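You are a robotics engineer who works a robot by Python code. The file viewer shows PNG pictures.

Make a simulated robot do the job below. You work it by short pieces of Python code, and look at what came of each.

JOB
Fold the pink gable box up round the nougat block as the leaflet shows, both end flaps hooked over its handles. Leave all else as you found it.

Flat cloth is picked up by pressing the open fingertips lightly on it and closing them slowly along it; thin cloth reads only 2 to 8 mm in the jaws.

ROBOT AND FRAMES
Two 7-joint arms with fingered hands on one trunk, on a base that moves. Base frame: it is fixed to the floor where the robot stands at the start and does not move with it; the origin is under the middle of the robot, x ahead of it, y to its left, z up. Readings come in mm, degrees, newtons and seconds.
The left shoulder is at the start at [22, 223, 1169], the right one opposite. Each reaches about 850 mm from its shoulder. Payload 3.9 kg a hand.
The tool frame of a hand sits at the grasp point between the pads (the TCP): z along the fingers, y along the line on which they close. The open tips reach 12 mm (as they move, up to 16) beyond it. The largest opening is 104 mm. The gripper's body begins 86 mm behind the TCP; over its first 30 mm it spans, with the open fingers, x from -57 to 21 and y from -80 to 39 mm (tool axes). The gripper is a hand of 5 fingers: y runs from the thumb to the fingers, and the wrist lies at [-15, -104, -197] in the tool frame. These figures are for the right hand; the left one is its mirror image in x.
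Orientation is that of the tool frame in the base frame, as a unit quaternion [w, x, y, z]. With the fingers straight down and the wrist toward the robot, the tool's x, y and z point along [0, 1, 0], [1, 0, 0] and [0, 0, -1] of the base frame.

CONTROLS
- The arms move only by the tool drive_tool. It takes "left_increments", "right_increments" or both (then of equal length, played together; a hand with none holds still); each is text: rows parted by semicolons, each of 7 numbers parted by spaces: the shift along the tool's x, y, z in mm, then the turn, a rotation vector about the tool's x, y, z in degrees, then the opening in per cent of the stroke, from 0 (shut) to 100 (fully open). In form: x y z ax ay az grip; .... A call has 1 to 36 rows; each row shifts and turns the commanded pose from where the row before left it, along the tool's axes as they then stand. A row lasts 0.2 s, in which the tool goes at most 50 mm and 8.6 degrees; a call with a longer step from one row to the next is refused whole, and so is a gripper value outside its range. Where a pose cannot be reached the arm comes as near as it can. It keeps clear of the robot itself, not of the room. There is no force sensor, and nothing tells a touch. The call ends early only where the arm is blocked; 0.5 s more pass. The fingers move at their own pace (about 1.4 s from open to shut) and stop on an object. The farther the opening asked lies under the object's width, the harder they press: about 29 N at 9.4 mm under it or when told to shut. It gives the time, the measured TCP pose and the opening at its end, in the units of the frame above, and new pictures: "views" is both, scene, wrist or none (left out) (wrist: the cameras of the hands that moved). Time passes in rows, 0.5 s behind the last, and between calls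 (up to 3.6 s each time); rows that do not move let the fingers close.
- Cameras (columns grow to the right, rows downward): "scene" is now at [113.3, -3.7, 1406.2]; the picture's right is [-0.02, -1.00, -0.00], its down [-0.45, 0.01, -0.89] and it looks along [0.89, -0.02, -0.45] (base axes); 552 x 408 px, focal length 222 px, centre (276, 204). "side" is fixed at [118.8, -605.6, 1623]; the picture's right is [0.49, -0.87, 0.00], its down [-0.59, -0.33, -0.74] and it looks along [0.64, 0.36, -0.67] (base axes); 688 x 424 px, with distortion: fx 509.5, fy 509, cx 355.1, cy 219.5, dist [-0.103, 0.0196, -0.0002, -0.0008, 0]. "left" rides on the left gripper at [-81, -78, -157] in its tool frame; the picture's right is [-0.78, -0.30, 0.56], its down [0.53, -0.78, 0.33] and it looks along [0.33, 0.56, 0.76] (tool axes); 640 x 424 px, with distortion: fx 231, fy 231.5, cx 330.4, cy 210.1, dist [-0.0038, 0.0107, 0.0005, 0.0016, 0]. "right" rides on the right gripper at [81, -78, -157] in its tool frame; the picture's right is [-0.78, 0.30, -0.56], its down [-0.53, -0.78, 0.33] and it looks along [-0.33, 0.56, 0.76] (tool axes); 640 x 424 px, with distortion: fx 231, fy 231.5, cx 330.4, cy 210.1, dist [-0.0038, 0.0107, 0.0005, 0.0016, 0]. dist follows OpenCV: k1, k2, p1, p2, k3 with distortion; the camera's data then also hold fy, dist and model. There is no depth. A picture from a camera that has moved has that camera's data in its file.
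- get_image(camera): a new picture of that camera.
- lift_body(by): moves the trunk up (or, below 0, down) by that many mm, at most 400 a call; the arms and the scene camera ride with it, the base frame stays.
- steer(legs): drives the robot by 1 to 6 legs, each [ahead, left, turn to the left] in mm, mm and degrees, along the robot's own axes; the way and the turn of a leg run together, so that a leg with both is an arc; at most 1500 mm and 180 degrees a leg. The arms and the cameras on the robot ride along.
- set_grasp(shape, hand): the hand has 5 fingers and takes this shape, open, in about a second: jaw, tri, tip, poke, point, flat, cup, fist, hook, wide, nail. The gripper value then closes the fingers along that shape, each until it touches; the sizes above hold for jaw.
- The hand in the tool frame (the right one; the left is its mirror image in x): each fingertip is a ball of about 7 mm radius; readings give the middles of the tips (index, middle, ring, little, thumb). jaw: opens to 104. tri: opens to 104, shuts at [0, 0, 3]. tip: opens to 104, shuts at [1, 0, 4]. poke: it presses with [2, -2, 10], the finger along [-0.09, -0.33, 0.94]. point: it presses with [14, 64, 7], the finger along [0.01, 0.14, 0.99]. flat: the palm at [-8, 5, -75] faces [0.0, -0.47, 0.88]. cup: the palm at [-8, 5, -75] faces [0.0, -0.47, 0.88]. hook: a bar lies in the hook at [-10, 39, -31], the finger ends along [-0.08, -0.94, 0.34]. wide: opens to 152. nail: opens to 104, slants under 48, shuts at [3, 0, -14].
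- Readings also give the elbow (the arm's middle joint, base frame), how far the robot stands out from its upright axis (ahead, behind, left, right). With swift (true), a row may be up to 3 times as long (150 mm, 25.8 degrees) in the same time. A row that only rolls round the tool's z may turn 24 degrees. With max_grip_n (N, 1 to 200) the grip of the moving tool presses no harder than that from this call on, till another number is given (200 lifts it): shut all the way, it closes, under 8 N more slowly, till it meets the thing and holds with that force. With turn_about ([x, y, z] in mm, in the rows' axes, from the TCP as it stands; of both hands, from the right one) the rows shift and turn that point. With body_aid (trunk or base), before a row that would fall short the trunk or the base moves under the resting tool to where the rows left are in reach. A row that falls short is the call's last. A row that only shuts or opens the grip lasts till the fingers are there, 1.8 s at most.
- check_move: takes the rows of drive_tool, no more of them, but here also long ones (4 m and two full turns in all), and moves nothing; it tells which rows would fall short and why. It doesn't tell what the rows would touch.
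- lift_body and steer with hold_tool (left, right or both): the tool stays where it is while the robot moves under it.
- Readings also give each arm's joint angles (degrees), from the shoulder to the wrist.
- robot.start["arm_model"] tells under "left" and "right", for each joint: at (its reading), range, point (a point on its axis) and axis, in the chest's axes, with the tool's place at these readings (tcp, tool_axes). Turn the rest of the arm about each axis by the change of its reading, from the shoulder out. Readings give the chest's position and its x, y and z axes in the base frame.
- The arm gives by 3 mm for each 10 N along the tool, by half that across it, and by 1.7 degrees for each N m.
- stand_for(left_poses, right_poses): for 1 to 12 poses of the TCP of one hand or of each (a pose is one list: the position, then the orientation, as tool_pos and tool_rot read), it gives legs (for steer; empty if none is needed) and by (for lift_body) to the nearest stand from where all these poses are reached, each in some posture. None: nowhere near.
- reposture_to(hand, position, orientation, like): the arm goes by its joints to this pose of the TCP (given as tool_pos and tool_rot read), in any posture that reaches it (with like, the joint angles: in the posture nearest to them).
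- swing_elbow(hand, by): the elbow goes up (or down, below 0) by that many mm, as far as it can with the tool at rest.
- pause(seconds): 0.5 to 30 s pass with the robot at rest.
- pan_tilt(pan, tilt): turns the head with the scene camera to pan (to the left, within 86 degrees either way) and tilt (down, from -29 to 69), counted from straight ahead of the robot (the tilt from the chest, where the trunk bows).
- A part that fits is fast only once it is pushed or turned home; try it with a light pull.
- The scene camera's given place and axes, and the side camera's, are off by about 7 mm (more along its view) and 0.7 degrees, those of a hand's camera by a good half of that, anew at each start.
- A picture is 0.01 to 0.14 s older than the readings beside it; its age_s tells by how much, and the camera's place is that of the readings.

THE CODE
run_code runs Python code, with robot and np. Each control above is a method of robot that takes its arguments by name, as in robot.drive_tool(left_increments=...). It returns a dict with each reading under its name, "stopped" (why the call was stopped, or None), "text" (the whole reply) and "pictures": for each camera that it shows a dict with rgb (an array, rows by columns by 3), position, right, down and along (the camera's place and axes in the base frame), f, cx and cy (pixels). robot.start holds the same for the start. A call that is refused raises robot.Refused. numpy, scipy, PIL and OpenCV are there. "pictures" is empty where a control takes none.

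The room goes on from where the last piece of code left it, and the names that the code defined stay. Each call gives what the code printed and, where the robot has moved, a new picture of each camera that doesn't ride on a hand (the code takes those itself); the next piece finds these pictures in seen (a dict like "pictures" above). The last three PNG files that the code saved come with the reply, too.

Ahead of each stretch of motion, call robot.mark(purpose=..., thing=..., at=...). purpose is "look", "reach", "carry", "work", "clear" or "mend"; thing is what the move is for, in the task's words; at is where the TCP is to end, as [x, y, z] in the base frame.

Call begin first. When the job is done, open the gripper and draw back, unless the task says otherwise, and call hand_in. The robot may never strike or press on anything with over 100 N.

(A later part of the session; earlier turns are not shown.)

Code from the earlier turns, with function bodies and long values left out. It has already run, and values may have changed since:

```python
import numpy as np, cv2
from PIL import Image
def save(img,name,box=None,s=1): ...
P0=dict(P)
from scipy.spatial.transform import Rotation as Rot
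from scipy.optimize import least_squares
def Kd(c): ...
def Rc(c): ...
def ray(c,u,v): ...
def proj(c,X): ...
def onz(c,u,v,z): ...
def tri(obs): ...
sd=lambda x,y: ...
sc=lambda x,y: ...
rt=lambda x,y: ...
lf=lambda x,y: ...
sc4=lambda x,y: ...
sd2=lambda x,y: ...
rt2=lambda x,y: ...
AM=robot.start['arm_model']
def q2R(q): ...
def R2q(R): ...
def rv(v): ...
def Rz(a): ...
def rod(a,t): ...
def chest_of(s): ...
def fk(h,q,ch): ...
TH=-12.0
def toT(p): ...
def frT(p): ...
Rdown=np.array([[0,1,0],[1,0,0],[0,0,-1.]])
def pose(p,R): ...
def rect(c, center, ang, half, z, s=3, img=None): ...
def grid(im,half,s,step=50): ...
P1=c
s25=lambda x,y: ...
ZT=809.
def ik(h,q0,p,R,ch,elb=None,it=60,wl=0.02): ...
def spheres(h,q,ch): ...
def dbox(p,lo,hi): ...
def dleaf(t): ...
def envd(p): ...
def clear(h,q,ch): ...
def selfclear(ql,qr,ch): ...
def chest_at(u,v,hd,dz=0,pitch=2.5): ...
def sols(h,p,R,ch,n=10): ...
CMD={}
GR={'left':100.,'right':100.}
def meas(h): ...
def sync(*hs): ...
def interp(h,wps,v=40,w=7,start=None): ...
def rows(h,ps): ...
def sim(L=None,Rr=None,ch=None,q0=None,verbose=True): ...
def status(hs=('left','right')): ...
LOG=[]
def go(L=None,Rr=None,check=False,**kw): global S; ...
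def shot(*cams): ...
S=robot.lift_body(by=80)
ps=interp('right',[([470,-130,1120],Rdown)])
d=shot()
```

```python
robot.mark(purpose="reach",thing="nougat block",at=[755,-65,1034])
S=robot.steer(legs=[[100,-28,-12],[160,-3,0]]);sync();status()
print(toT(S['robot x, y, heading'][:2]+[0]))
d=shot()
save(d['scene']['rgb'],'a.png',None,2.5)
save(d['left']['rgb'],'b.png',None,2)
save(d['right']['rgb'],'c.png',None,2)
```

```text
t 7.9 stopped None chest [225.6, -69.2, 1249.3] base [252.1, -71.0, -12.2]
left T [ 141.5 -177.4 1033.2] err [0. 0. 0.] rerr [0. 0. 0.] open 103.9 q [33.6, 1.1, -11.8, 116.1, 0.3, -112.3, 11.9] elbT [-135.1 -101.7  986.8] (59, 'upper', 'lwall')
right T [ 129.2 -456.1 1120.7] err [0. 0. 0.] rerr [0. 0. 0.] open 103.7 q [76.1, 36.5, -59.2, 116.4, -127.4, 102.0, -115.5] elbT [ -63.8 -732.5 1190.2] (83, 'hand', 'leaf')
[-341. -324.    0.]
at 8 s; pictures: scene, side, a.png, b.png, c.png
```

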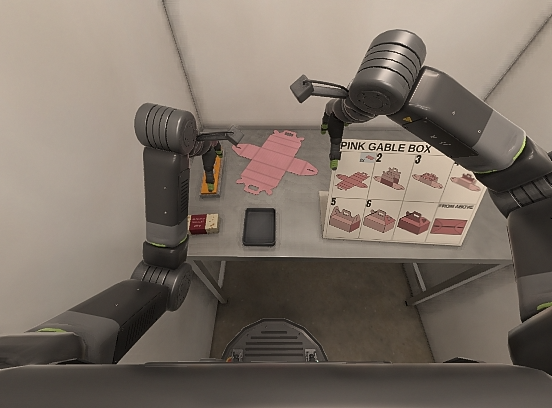

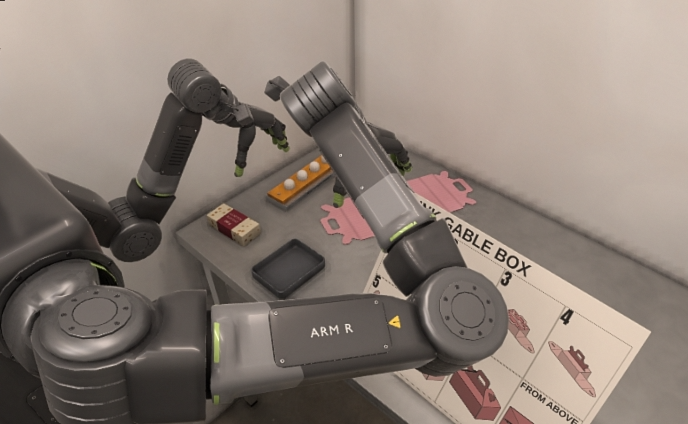

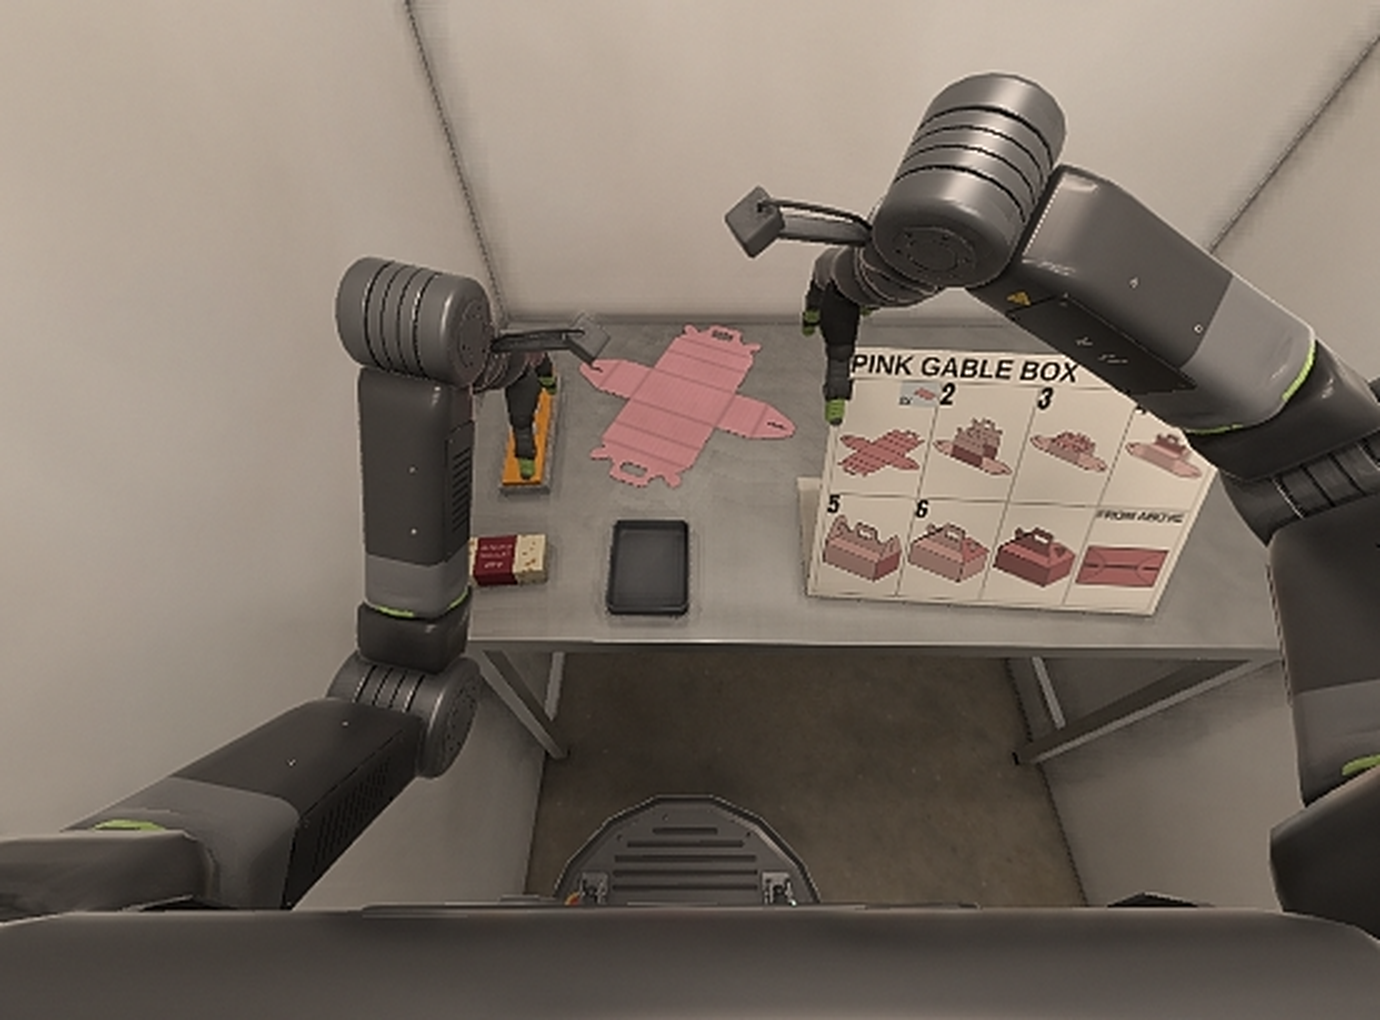

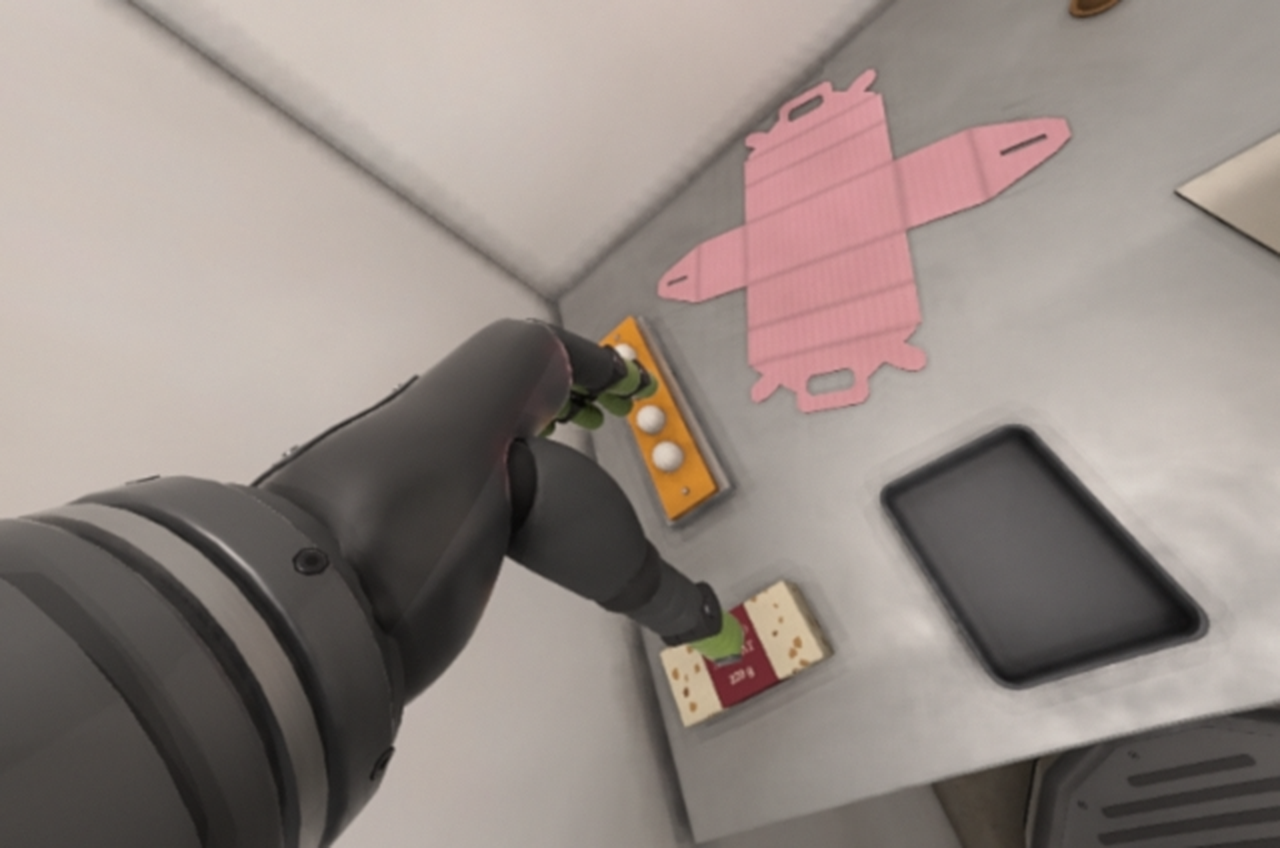

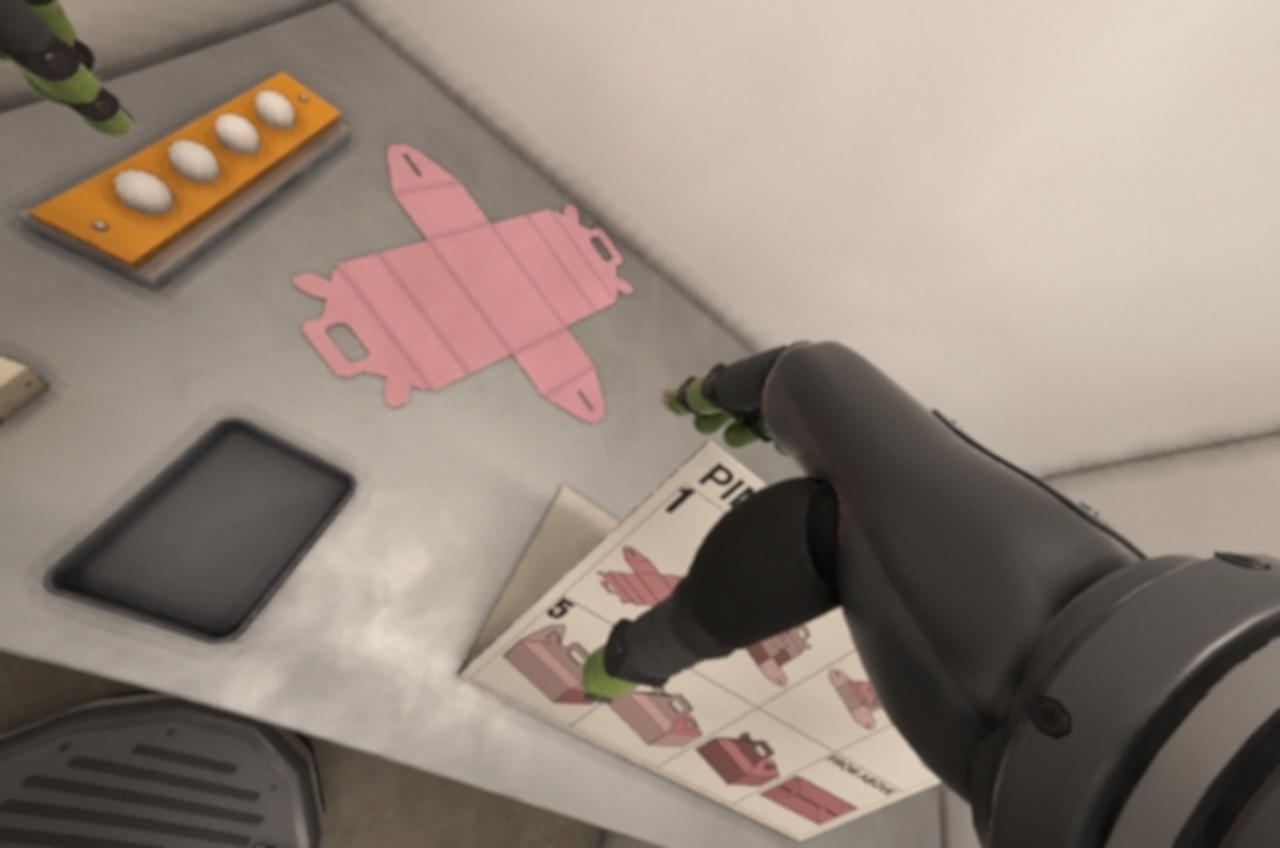

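```python
D1=d
print('brown',toT(onz(d['left'],1095/2,8/2,812)), 'foot',toT(onz(d['left'],1176/2,191/2,811)),toT(onz(d['right'],565/2,485/2,811)))
def avgshot(cam,n=6):
    cs=[robot.get_image(camera=cam)['pictures'][cam] for i in range(n)]
    c=dict(cs[0]);c['rgb']=np.mean([x['rgb'].astype(float) for x in cs],0).round().astype(np.uint8)
    print(cam,'noise',np.std(cs[0]['rgb'].astype(float)-cs[1]['rgb']))
    return c
for k in ('left','right'): D1[k]=avgshot(k)
save(D1['left']['rgb'],'a.png',(320,25,550,215),6)
for n,k in zip('bc',['left','right']):
    save(grid(rect(D1[k],[1005,-228],-37,(220,220),809,3),(220,220),3),n+'.png')
```

```text
brown [ 433.9 -585.6  812. ] foot [ 255.2 -503.2  811. ] [ 242.1 -499.3  811. ]
left noise 5.486947733224606
right noise 5.520757963414228
at 8 s; pictures: a.png, b.png, c.png
```

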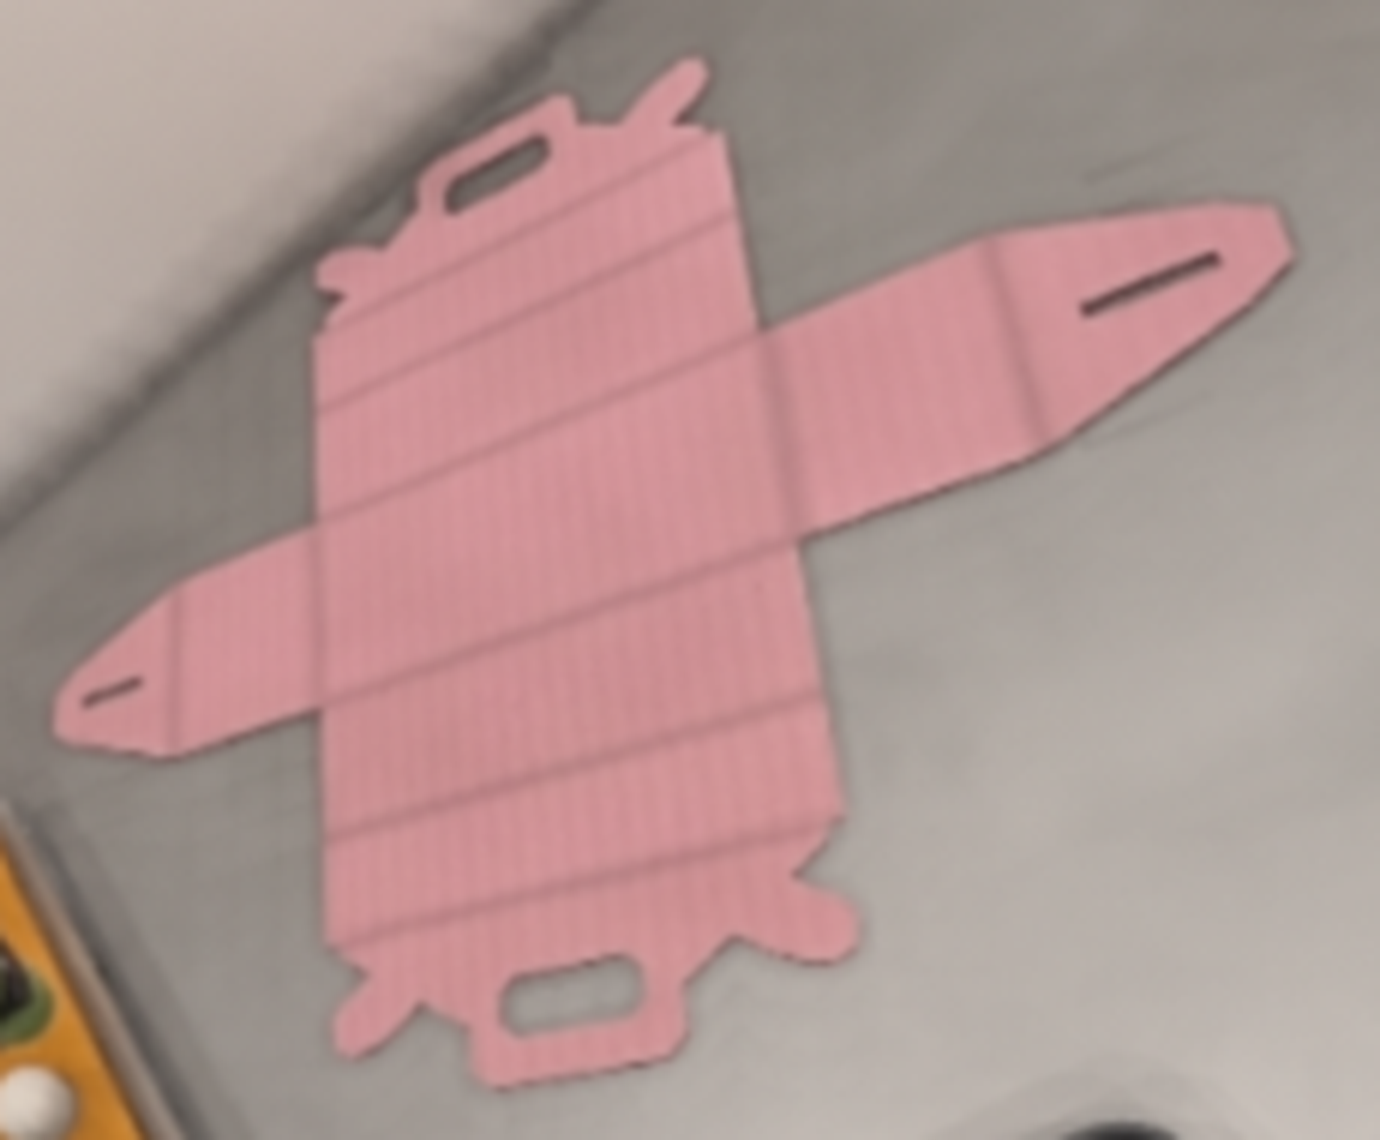

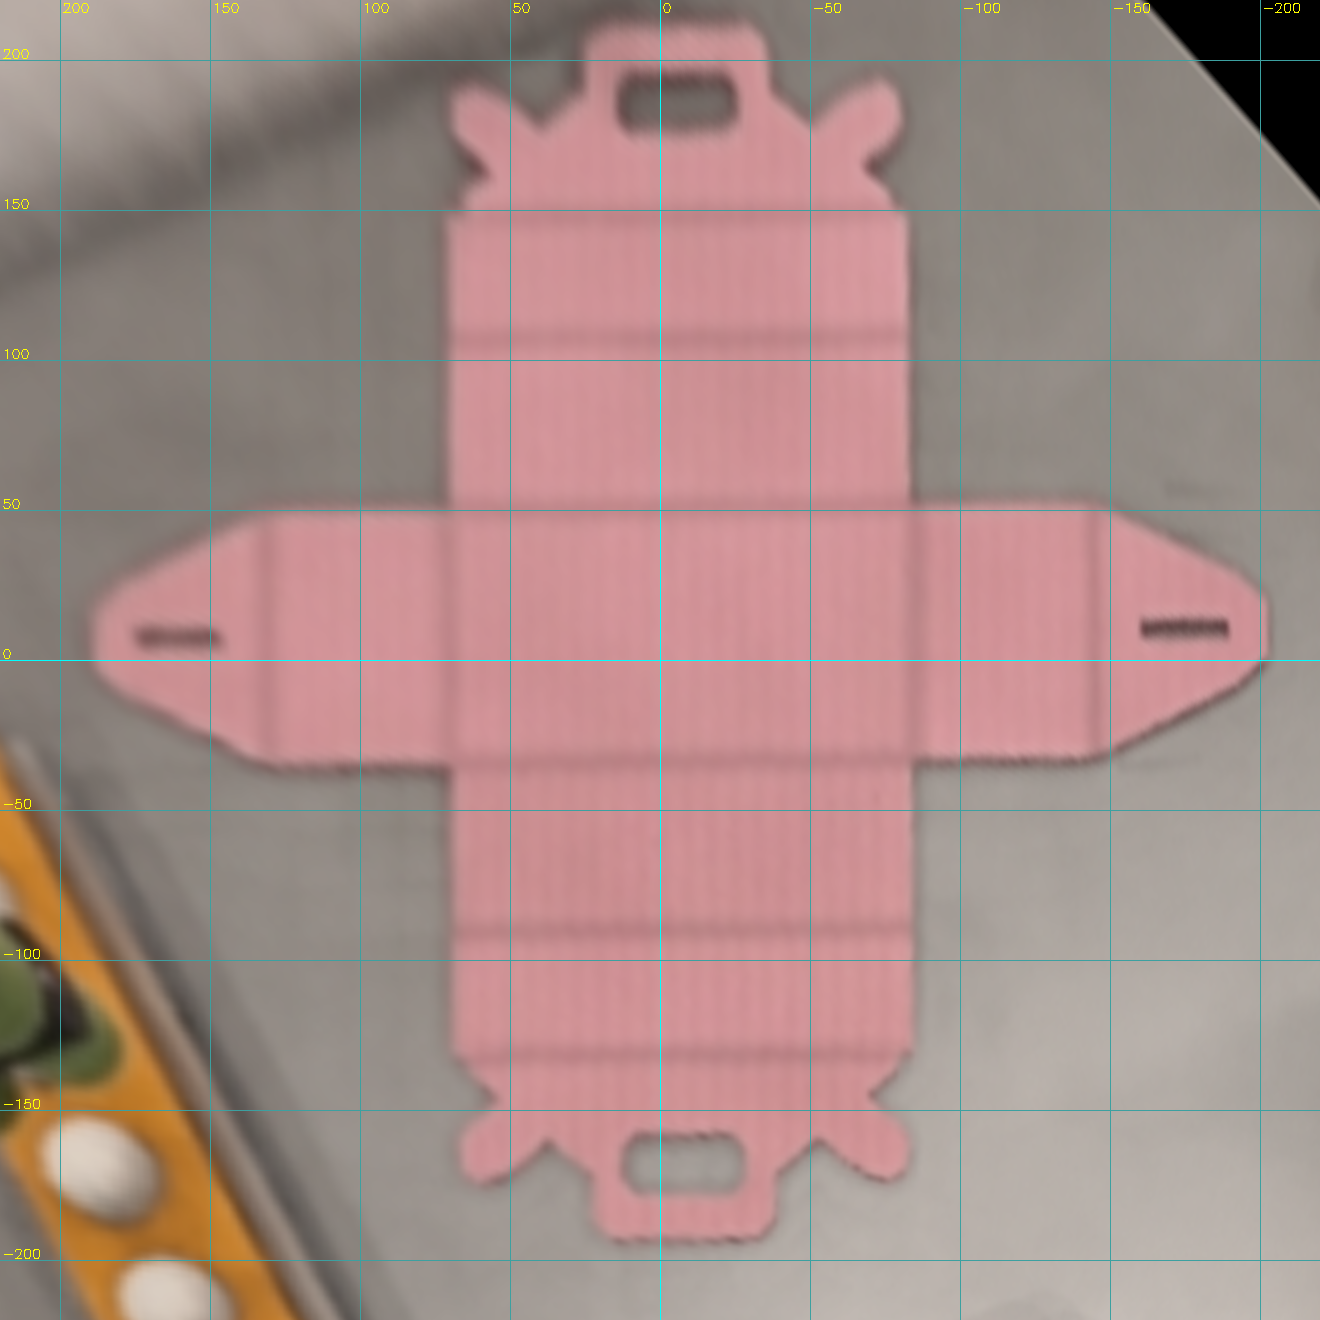

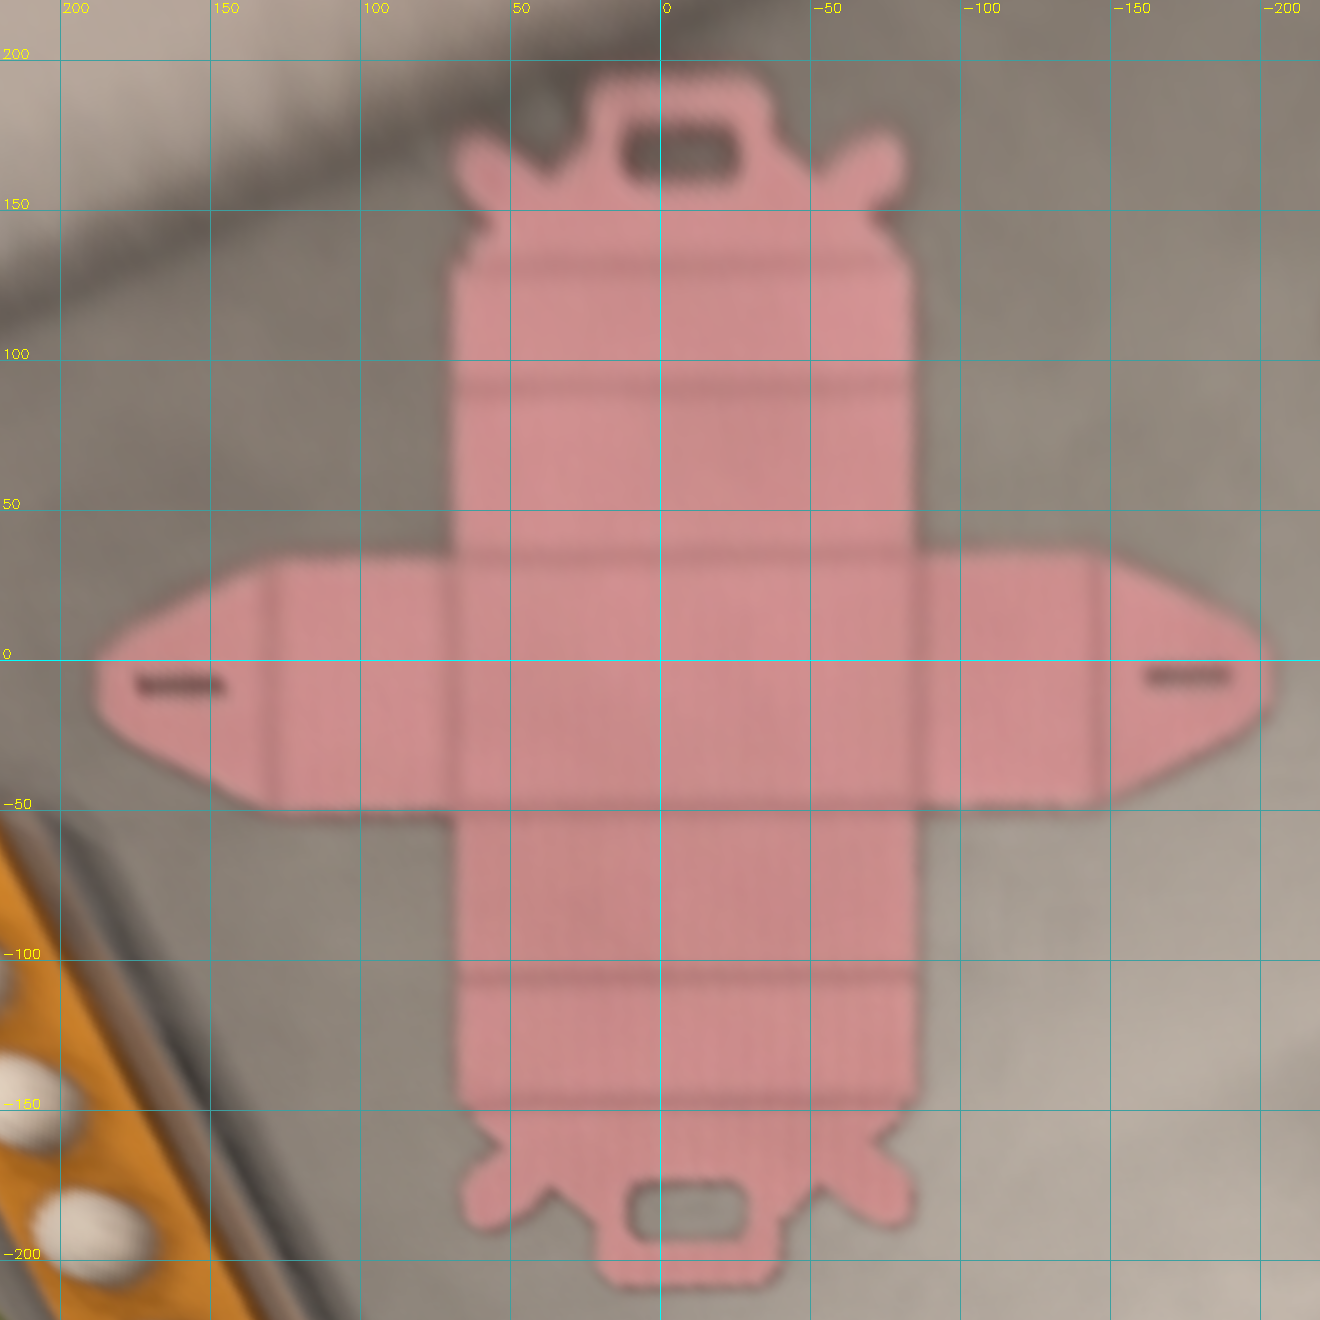

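```python
from scipy.ndimage import map_coordinates
# box frame: x=b (far +), y=a (left +), z up
DIM=dict(A=77.5,B=42.3,H=56.3,Rf=41.3,E=60.8)
hout=[(76.5,0),(62,15.5),(69,22.5),(73.5,29),(74.7,35),(72.5,40.5),(67,43),(60,41),(52,35.5),(45,28.5),(30.5,41),(30.5,56),(28.5,60.5),(24,62.5)]
HOUT=hout+[(-a,h) for a,h in hout[::-1]]
HOLE=[(15,26.5),(19,28),(20.5,32),(20.5,42),(19,45.7),(15,47),(-15,47),(-19,45.7),(-20.5,42),(-20.5,32),(-19,28),(-15,26.5)]
fo=[(43,0),(41,5),(19,50),(9.5,58)]
FOUT=fo+[(-a,h) for a,h in fo[::-1]]
SLOT=[(2.7,15.2),(2.7,44.7),(-2.7,44.7),(-2.7,15.2)]
def panels(ang):
    # ang: dict near/far:(wall,roof,handle) cumulative directions in deg from flat-outward ; left/right:(wall,flap)
    out={};Z=np.array([0,0,1.]);D=DIM
    out['base']=(np.array([-D['B'],0,0.]),np.array([0,1.,0]),np.array([1.,0,0]),[(D['A'],0),(D['A'],2*D['B']),(-D['A'],2*D['B']),(-D['A'],0)],None)
    for k,s in (('near',-1),('far',1)):
        o=np.array([s*D['B'],0,0.]);e=np.array([0,1.,0]);n=np.array([s,0,0.])
        for nm,Ln,t in zip(('wall','roof','handle'),(D['H'],D['Rf'],0),ang.get(k,(0,0,0))):
            dd=n*np.cos(np.radians(t))+Z*np.sin(np.radians(t))
            out[k+nm]=(o,e,dd,HOUT if nm=='handle' else [(76.5,0),(76.5,Ln),(-76.5,Ln),(-76.5,0)],HOLE if nm=='handle' else None);o=o+Ln*dd
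    for k,s in (('right',-1),('left',1)):
        o=np.array([0,s*D['A'],0.]);e=np.array([1.,0,0]);n=np.array([0,s,0.])
        for nm,Ln,t in zip(('wall','flap'),(D['E'],0),ang.get(k,(0,0))):
            dd=n*np.cos(np.radians(t))+Z*np.sin(np.radians(t))
            out[k+nm]=(o,e,dd,FOUT if nm=='flap' else [(43,0),(43,Ln),(-43,Ln),(-43,0)],SLOT if nm=='flap' else None);o=o+Ln*dd
    return out
def b2w(bx,X): return np.array(X,float)@Rz(bx[3]).T+np.array(bx[:3])
def flat_samples():
    Pn=panels({});pts=[];nr=[]
    for k,(o,e,dd,poly,hole) in Pn.items():
        if k=='base':continue
        segs=[]
        if hole is None: segs=[(poly[0],poly[1],1),(poly[2],poly[3],1)]
        else:
            segs=[(poly[i],poly[i+1],1) for i in range(len(poly)-1)]
            if hole is HOLE: segs+=[(hole[i],hole[(i+1)%len(hole)],-1) for i in range(len(hole))]
        for p,q,s in segs:
            p=np.array(p,float);q=np.array(q,float);Ln=np.linalg.norm(q-p)
            if Ln<10:continue
            t=(q-p)/Ln;n=s*np.array([t[1],-t[0]])
            for f in np.linspace(0,1,max(1,int(Ln/8))+2)[1:-1]:
                x=p+f*(q-p);pts.append(o+x[0]*e+x[1]*dd);nr.append(n[0]*e+n[1]*dd)
    return np.array(pts),np.array(nr)
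CAL={k:np.zeros(6) for k in ('left','right','scene','side')}
def cal(c,k,x=None):
    x=CAL[k] if x is None else x
    R=Rc(c);R2=rv(x[3:]).T@R
    o=dict(c);o['position']=np.array(c['position'])+R.T@x[:3];o['right'],o['down'],o['along']=R2;return o
def pink(img):
    f=img.astype(float);return f[...,0]-f[...,1]
def find_edges(c,X,N,rng=6,lo=12,hi=35):
    pk=pink(c['rgb']);u=proj(c,X);n=proj(c,X+N)-u
    T=np.cross(N,[0,0,1.]);t=proj(c,X+T)-u;t/=np.linalg.norm(t,axis=1)[:,None]
    m=np.stack([t[:,1],-t[:,0]],1);m*=np.sign((m*n).sum(1))[:,None]
    ss=np.arange(-rng,rng+.01,.25);res=[]
    for i in range(len(X)):
        if not(8<u[i,0]<pk.shape[1]-8 and 8<u[i,1]<pk.shape[0]-8):continue
        pr=np.mean([map_coordinates(pk,[(u[i,1]+ss*m[i,1]+o*t[i,1]-.5),(u[i,0]+ss*m[i,0]+o*t[i,0]-.5)],order=1) for o in(-.7,0,.7)],0)
        a,b=pr.max(),pr.min()
        if a<45 or b>22:continue
        th=(a+b)/2;j=np.where((pr[:-1]>=th)&(pr[1:]<th))[0]
        if len(j)==0:continue
        j=j[np.argmin(abs(ss[j]))];s=ss[j]+.25*(pr[j]-th)/(pr[j]-pr[j+1])
        res.append((i,u[i]+s*m[i],m[i]))
    return res
FX,FN=flat_samples()
views=[('side',P0['side'],0),('scene',P0['scene'],0),('right',P0['right'],0),('scene',P1,0),('right',LOG[0]['right'],0),('left',D1['left'],1),('right',D1['right'],1),('scene',D1['scene'],1)]
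OBS=[]
for k,c,st in views:
    bx=np.array([1005,-228,809,-37.3])
    # coarse: best shift
    best=None;pk=pink(c['rgb'])
    for dx in range(-24,25,3):
        for dy in range(-24,25,3):
            b_=bx+[dx,dy,0,0];ui=proj(c,b2w(b_,FX-3*FN));uo=proj(c,b2w(b_,FX+3*FN))
            sc_=(map_coordinates(pk,(ui-.5).T[::-1],order=1)-map_coordinates(pk,(uo-.5).T[::-1],order=1)).sum()
            if best is None or sc_>best[0]:best=(sc_,b_)
    bx=best[1]
    for it in range(3):
        E=find_edges(c,b2w(bx,FX),FN@Rz(bx[3]).T,4)
        idx=[e[0] for e in E];U=np.array([e[1] for e in E]);M=np.array([e[2] for e in E])
        f=lambda x:((proj(c,b2w(x,FX[idx]))-U)*M).sum(1)
        r_=least_squares(f,bx,loss='soft_l1',f_scale=.3);bx=r_.x
    print(k,st,len(E),np.round(bx,2),'rms',np.round(np.median(abs(r_.fun)),2))
    OBS.append((k,c,st,idx,U,M))
```

```text
side 0 119 [1013.2 -226.5  793.4  -36.5] rms 0.15
scene 0 140 [1018.5 -227.5  799.4  -36.6] rms 0.1
right 0 134 [1006.5 -230.9  811.6  -36.6] rms 0.11
scene 0 137 [1016.8 -228.4  798.6  -36.7] rms 0.11
right 0 125 [1003.2 -234.9  809.9  -36.6] rms 0.11
left 1 155 [1008.6 -238.9  808.3  -36.6] rms 0.19
right 1 154 [ 995.6 -230.3  807.6  -36.6] rms 0.21
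scene 1 144 [1013.1 -226.4  795.8  -36.7] rms 0.13
at 8 s; pictures: none, as the robot has not moved
```

```python
def tips(h,s=None):
    s=s or S
    return np.array(s[h+'_tool_pos'])+np.array(s[h+'_fingertips'])@q2R(s[h+'_tool_rot']).T
def crop(c,box,s,pts=(),circ=(),lines=()):
    im=np.array(Image.fromarray(c['rgb']).crop(box).resize((int((box[2]-box[0])*s),int((box[3]-box[1])*s)),Image.BICUBIC))
    f=lambda u:tuple(int(round(x*16)) for x in ((np.array(u)-box[:2])*s-.5))
    for X in pts:
        cv2.circle(im,f(proj(c,X)[0]),40,(255,0,0),-1,cv2.LINE_AA,4)
    for X,r_ in circ:
        w=X-c['position']
        if w@c['along']<20: continue
        w/=np.linalg.norm(w);e1=np.cross(w,[0,0,1.]);e1/=np.linalg.norm(e1);e2=np.cross(w,e1)
        u=proj(c,[X+r_*(e1*np.cos(t)+e2*np.sin(t)) for t in np.linspace(0,6.283,25)])
        cv2.polylines(im,[np.array([f(x) for x in u])],False,(0,255,255),1,cv2.LINE_AA,4)
    for Ls,col in lines:
        Ls=np.array(Ls)
        if ((Ls-c['position'])@c['along']).min()<20: continue
        cv2.polylines(im,[np.array([f(x) for x in proj(c,Ls)])],False,col,1,cv2.LINE_AA,4)
    return im
T1={h:tips(h) for h in ('left','right')}
allc=[(x,7) for h in T1 for x in T1[h]]
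save(np.hstack([crop(D1['left'],(255,160,385,345),5,circ=allc),crop(D1['right'],(275,170,405,355),5,circ=allc)]),'a.png')
save(crop(D1['right'],(0,0,100,80),8,circ=allc),'b.png')
save(crop(D1['side'],(220,110,430,220),6,circ=allc),'c.png')
```

```text
at 8 s; pictures: a.png, b.png, c.png
```

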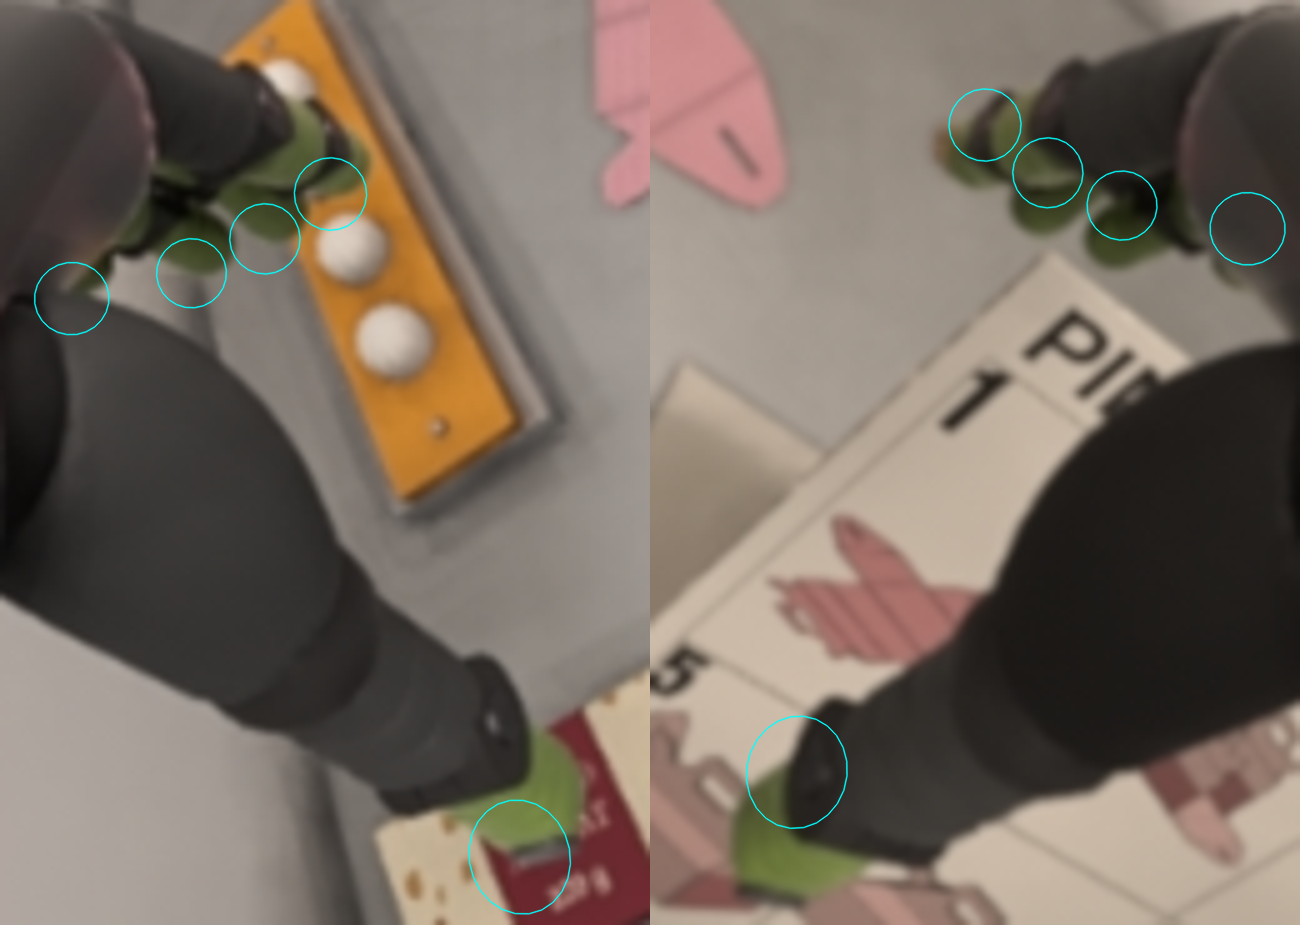

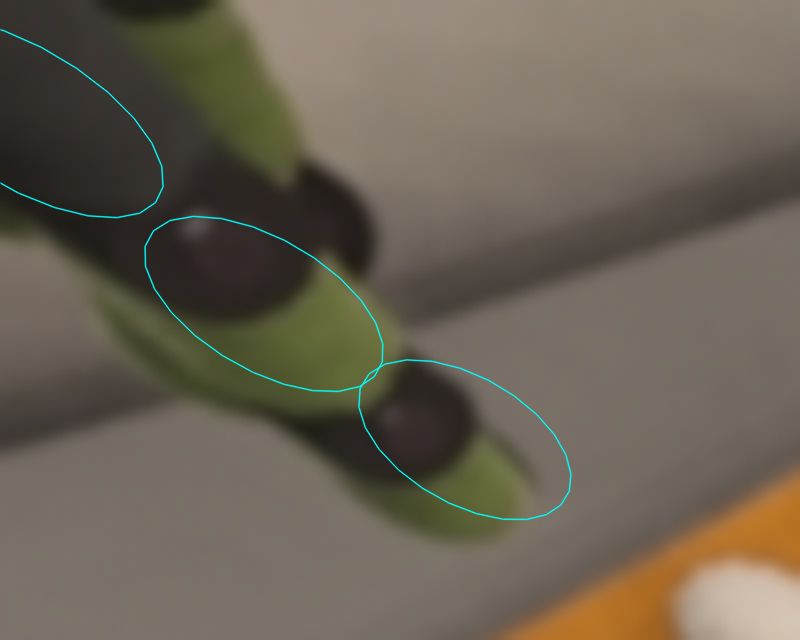

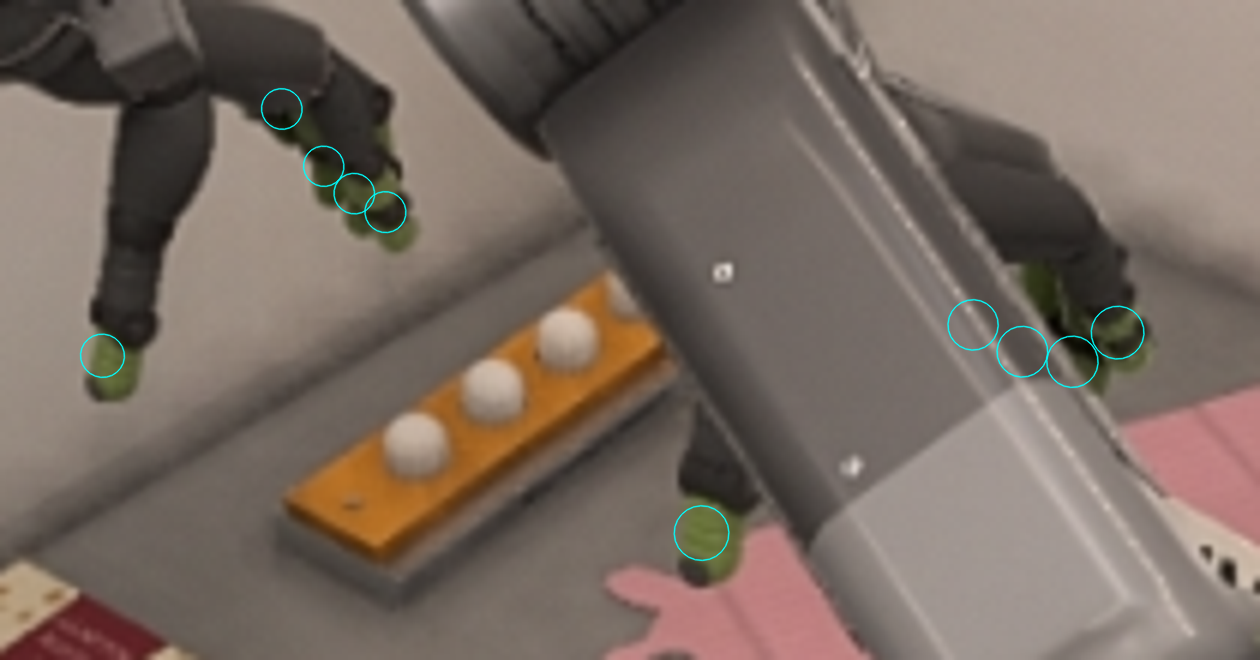

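```python
TIPOBS=[]
for (i,x,y) in [(0,337,163),(1,272,207),(2,197,240),(4,533,797)]: TIPOBS.append(('left',D1['left'],T1['left'][i],(255+x/5,160+y/5),1.0))
for (i,x,y) in [(0,330,152),(1,395,200),(2,468,233),(4,137,838)]: TIPOBS.append(('right',D1['right'],T1['right'][i],(275+x/5,170+y/5),1.0))
for (h,i,x,y) in [('left',4,111,379),('left',0,395,231),('left',1,364,215),('right',4,711,556),('right',0,1127,347)]: TIPOBS.append(('side',D1['side'],T1[h][i],(220+x/6,110+y/6),0.7))
TIPOBS.append(('right',D1['right'],T1['left'][0],(425/8,470/8),2.5))
for (h,i,x,y) in [('left',4,526,468),('left',0,548,383),('right',4,835,412),('right',0,809,326)]: TIPOBS.append(('scene',D1['scene'],T1[h][i],(x/2.5,y/2.5),1.0))
KS=['left','right','scene','side']
def bundle():
    nv=len(OBS)
    def f(x):
        C={k:x[6*i:6*i+6] for i,k in enumerate(KS)};bx=x[24:28];sca=x[28];grow=x[29];st0=x[30:33];vv=x[33:].reshape(nv,6)
        r_=[]
        for j,(k,c,st,idx,U,M) in enumerate(OBS):
            X=b2w(bx,FX[idx]*sca+grow*FN[idx])
            if st==0 and k!='side': X=X@Rz(st0[2]).T+[st0[0],st0[1],0]
            r_.append(((proj(cal(c,k,C[k]+vv[j]),X)-U)*M).sum(1)/0.6)
        for k,c,X,u,sg in TIPOBS: r_.append((proj(cal(c,k,C[k]),X)[0]-u)/sg)
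        for k in KS: r_.append(C[k]/(np.array([3,3,3,.35,.35,.35]) if k in('left','right') else np.array([5,5,8,.6,.6,.6])))
        r_.append(st0/[1,1,.08]);r_.append((vv/[.4,.4,.4,.08,.08,.08]).ravel())
        return np.concatenate(r_)
    x0=np.r_[np.zeros(24),1005,-228,805,-36.6,1,0,0,0,0,np.zeros(6*nv)]
    r_=least_squares(f,x0,loss='soft_l1',f_scale=2.0,x_scale='jac')
    cov=np.linalg.inv(r_.jac.T@r_.jac)
    for i,k in enumerate(KS): CAL[k]=r_.x[6*i:6*i+6];print(k,np.round(CAL[k],2).tolist())
    print('blank',np.round(r_.x[24:33],3).tolist(),'sd',np.round(np.sqrt(np.diag(cov))[24:30],3).tolist())
    for k,c,X,u,sg in TIPOBS: print(k,proj(cal(c,k),X)[0]-u,end='; ')
    return r_.x
xb=bundle()
```

```text
left [-1.4, 6.2, -3.46, -0.07, 0.0, 0.13]
right [0.81, -5.73, 4.91, -0.02, -0.02, 0.02]
scene [5.67, -3.4, -1.23, 0.02, 0.12, -0.08]
side [-1.43, -0.83, 7.39, 0.37, -0.2, 0.25]
blank [991.74, -229.469, 820.847, -36.657, 0.967, 0.217, 0.216, 0.355, 0.028] sd [1.52, 0.827, 1.518, 0.118, 0.003, 0.099]
left [ 0.2 -0.2]; left [0.3 0.1]; left [0.8 0.4]; left [-1.1  0.1]; right [0.5 0.3]; right [0.3 0.2]; right [0.9 0.2]; right [ 0.1 -1.3]; side [0.1 0. ]; side [0.1 0.4]; side [ 0. -0.]; side [ 0.9 -0.1]; side [-23.1  -0.5]; right [-2.5 -0.8]; scene [-0.1  0.9]; scene [1.2 2.1]; scene [-0.1  0.3]; scene [0.1 0.3];
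at 8 s; pictures: none, as the robot has not moved
```

```python
k,c,X,u,sg=TIPOBS[12];TIPOBS[12]=(k,c,T1['right'][3],u,1.5)
xb=bundle();print()
save(crop(D1['left'],(315,275,430,375),10),'a.png')
save(crop(D1['side'],(195,195,275,255),14),'b.png')
save(crop(LOG[0]['right'],(175,85,265,165),12),'c.png')
```

```text
left [-1.42, 6.21, -3.39, -0.06, 0.0, 0.14]
right [0.78, -5.7, 4.91, -0.02, -0.01, 0.03]
scene [5.55, -3.14, -1.7, 0.03, 0.13, -0.07]
side [0.98, -0.42, 4.56, 0.36, -0.28, 0.3]
blank [992.491, -229.803, 820.084, -36.672, 0.969, 0.219, 0.535, 0.279, 0.028] sd [1.51, 0.824, 1.516, 0.118, 0.003, 0.099]
left [ 0.2 -0.2]; left [0.3 0.1]; left [0.8 0.4]; left [-1.1  0.1]; right [0.5 0.2]; right [0.3 0.2]; right [0.9 0.2]; right [ 0.1 -1.4]; side [-0.1 -0.1]; side [-0.2  0.3]; side [-0.2 -0. ]; side [ 0.1 -0.4]; side [0.3 0.5]; right [-2.6 -0.9]; scene [-0.1  0.9]; scene [1.2 2.1]; scene [-0.2  0.2]; scene [0.1 0.3];
at 8 s; pictures: a.png, b.png, c.png
```

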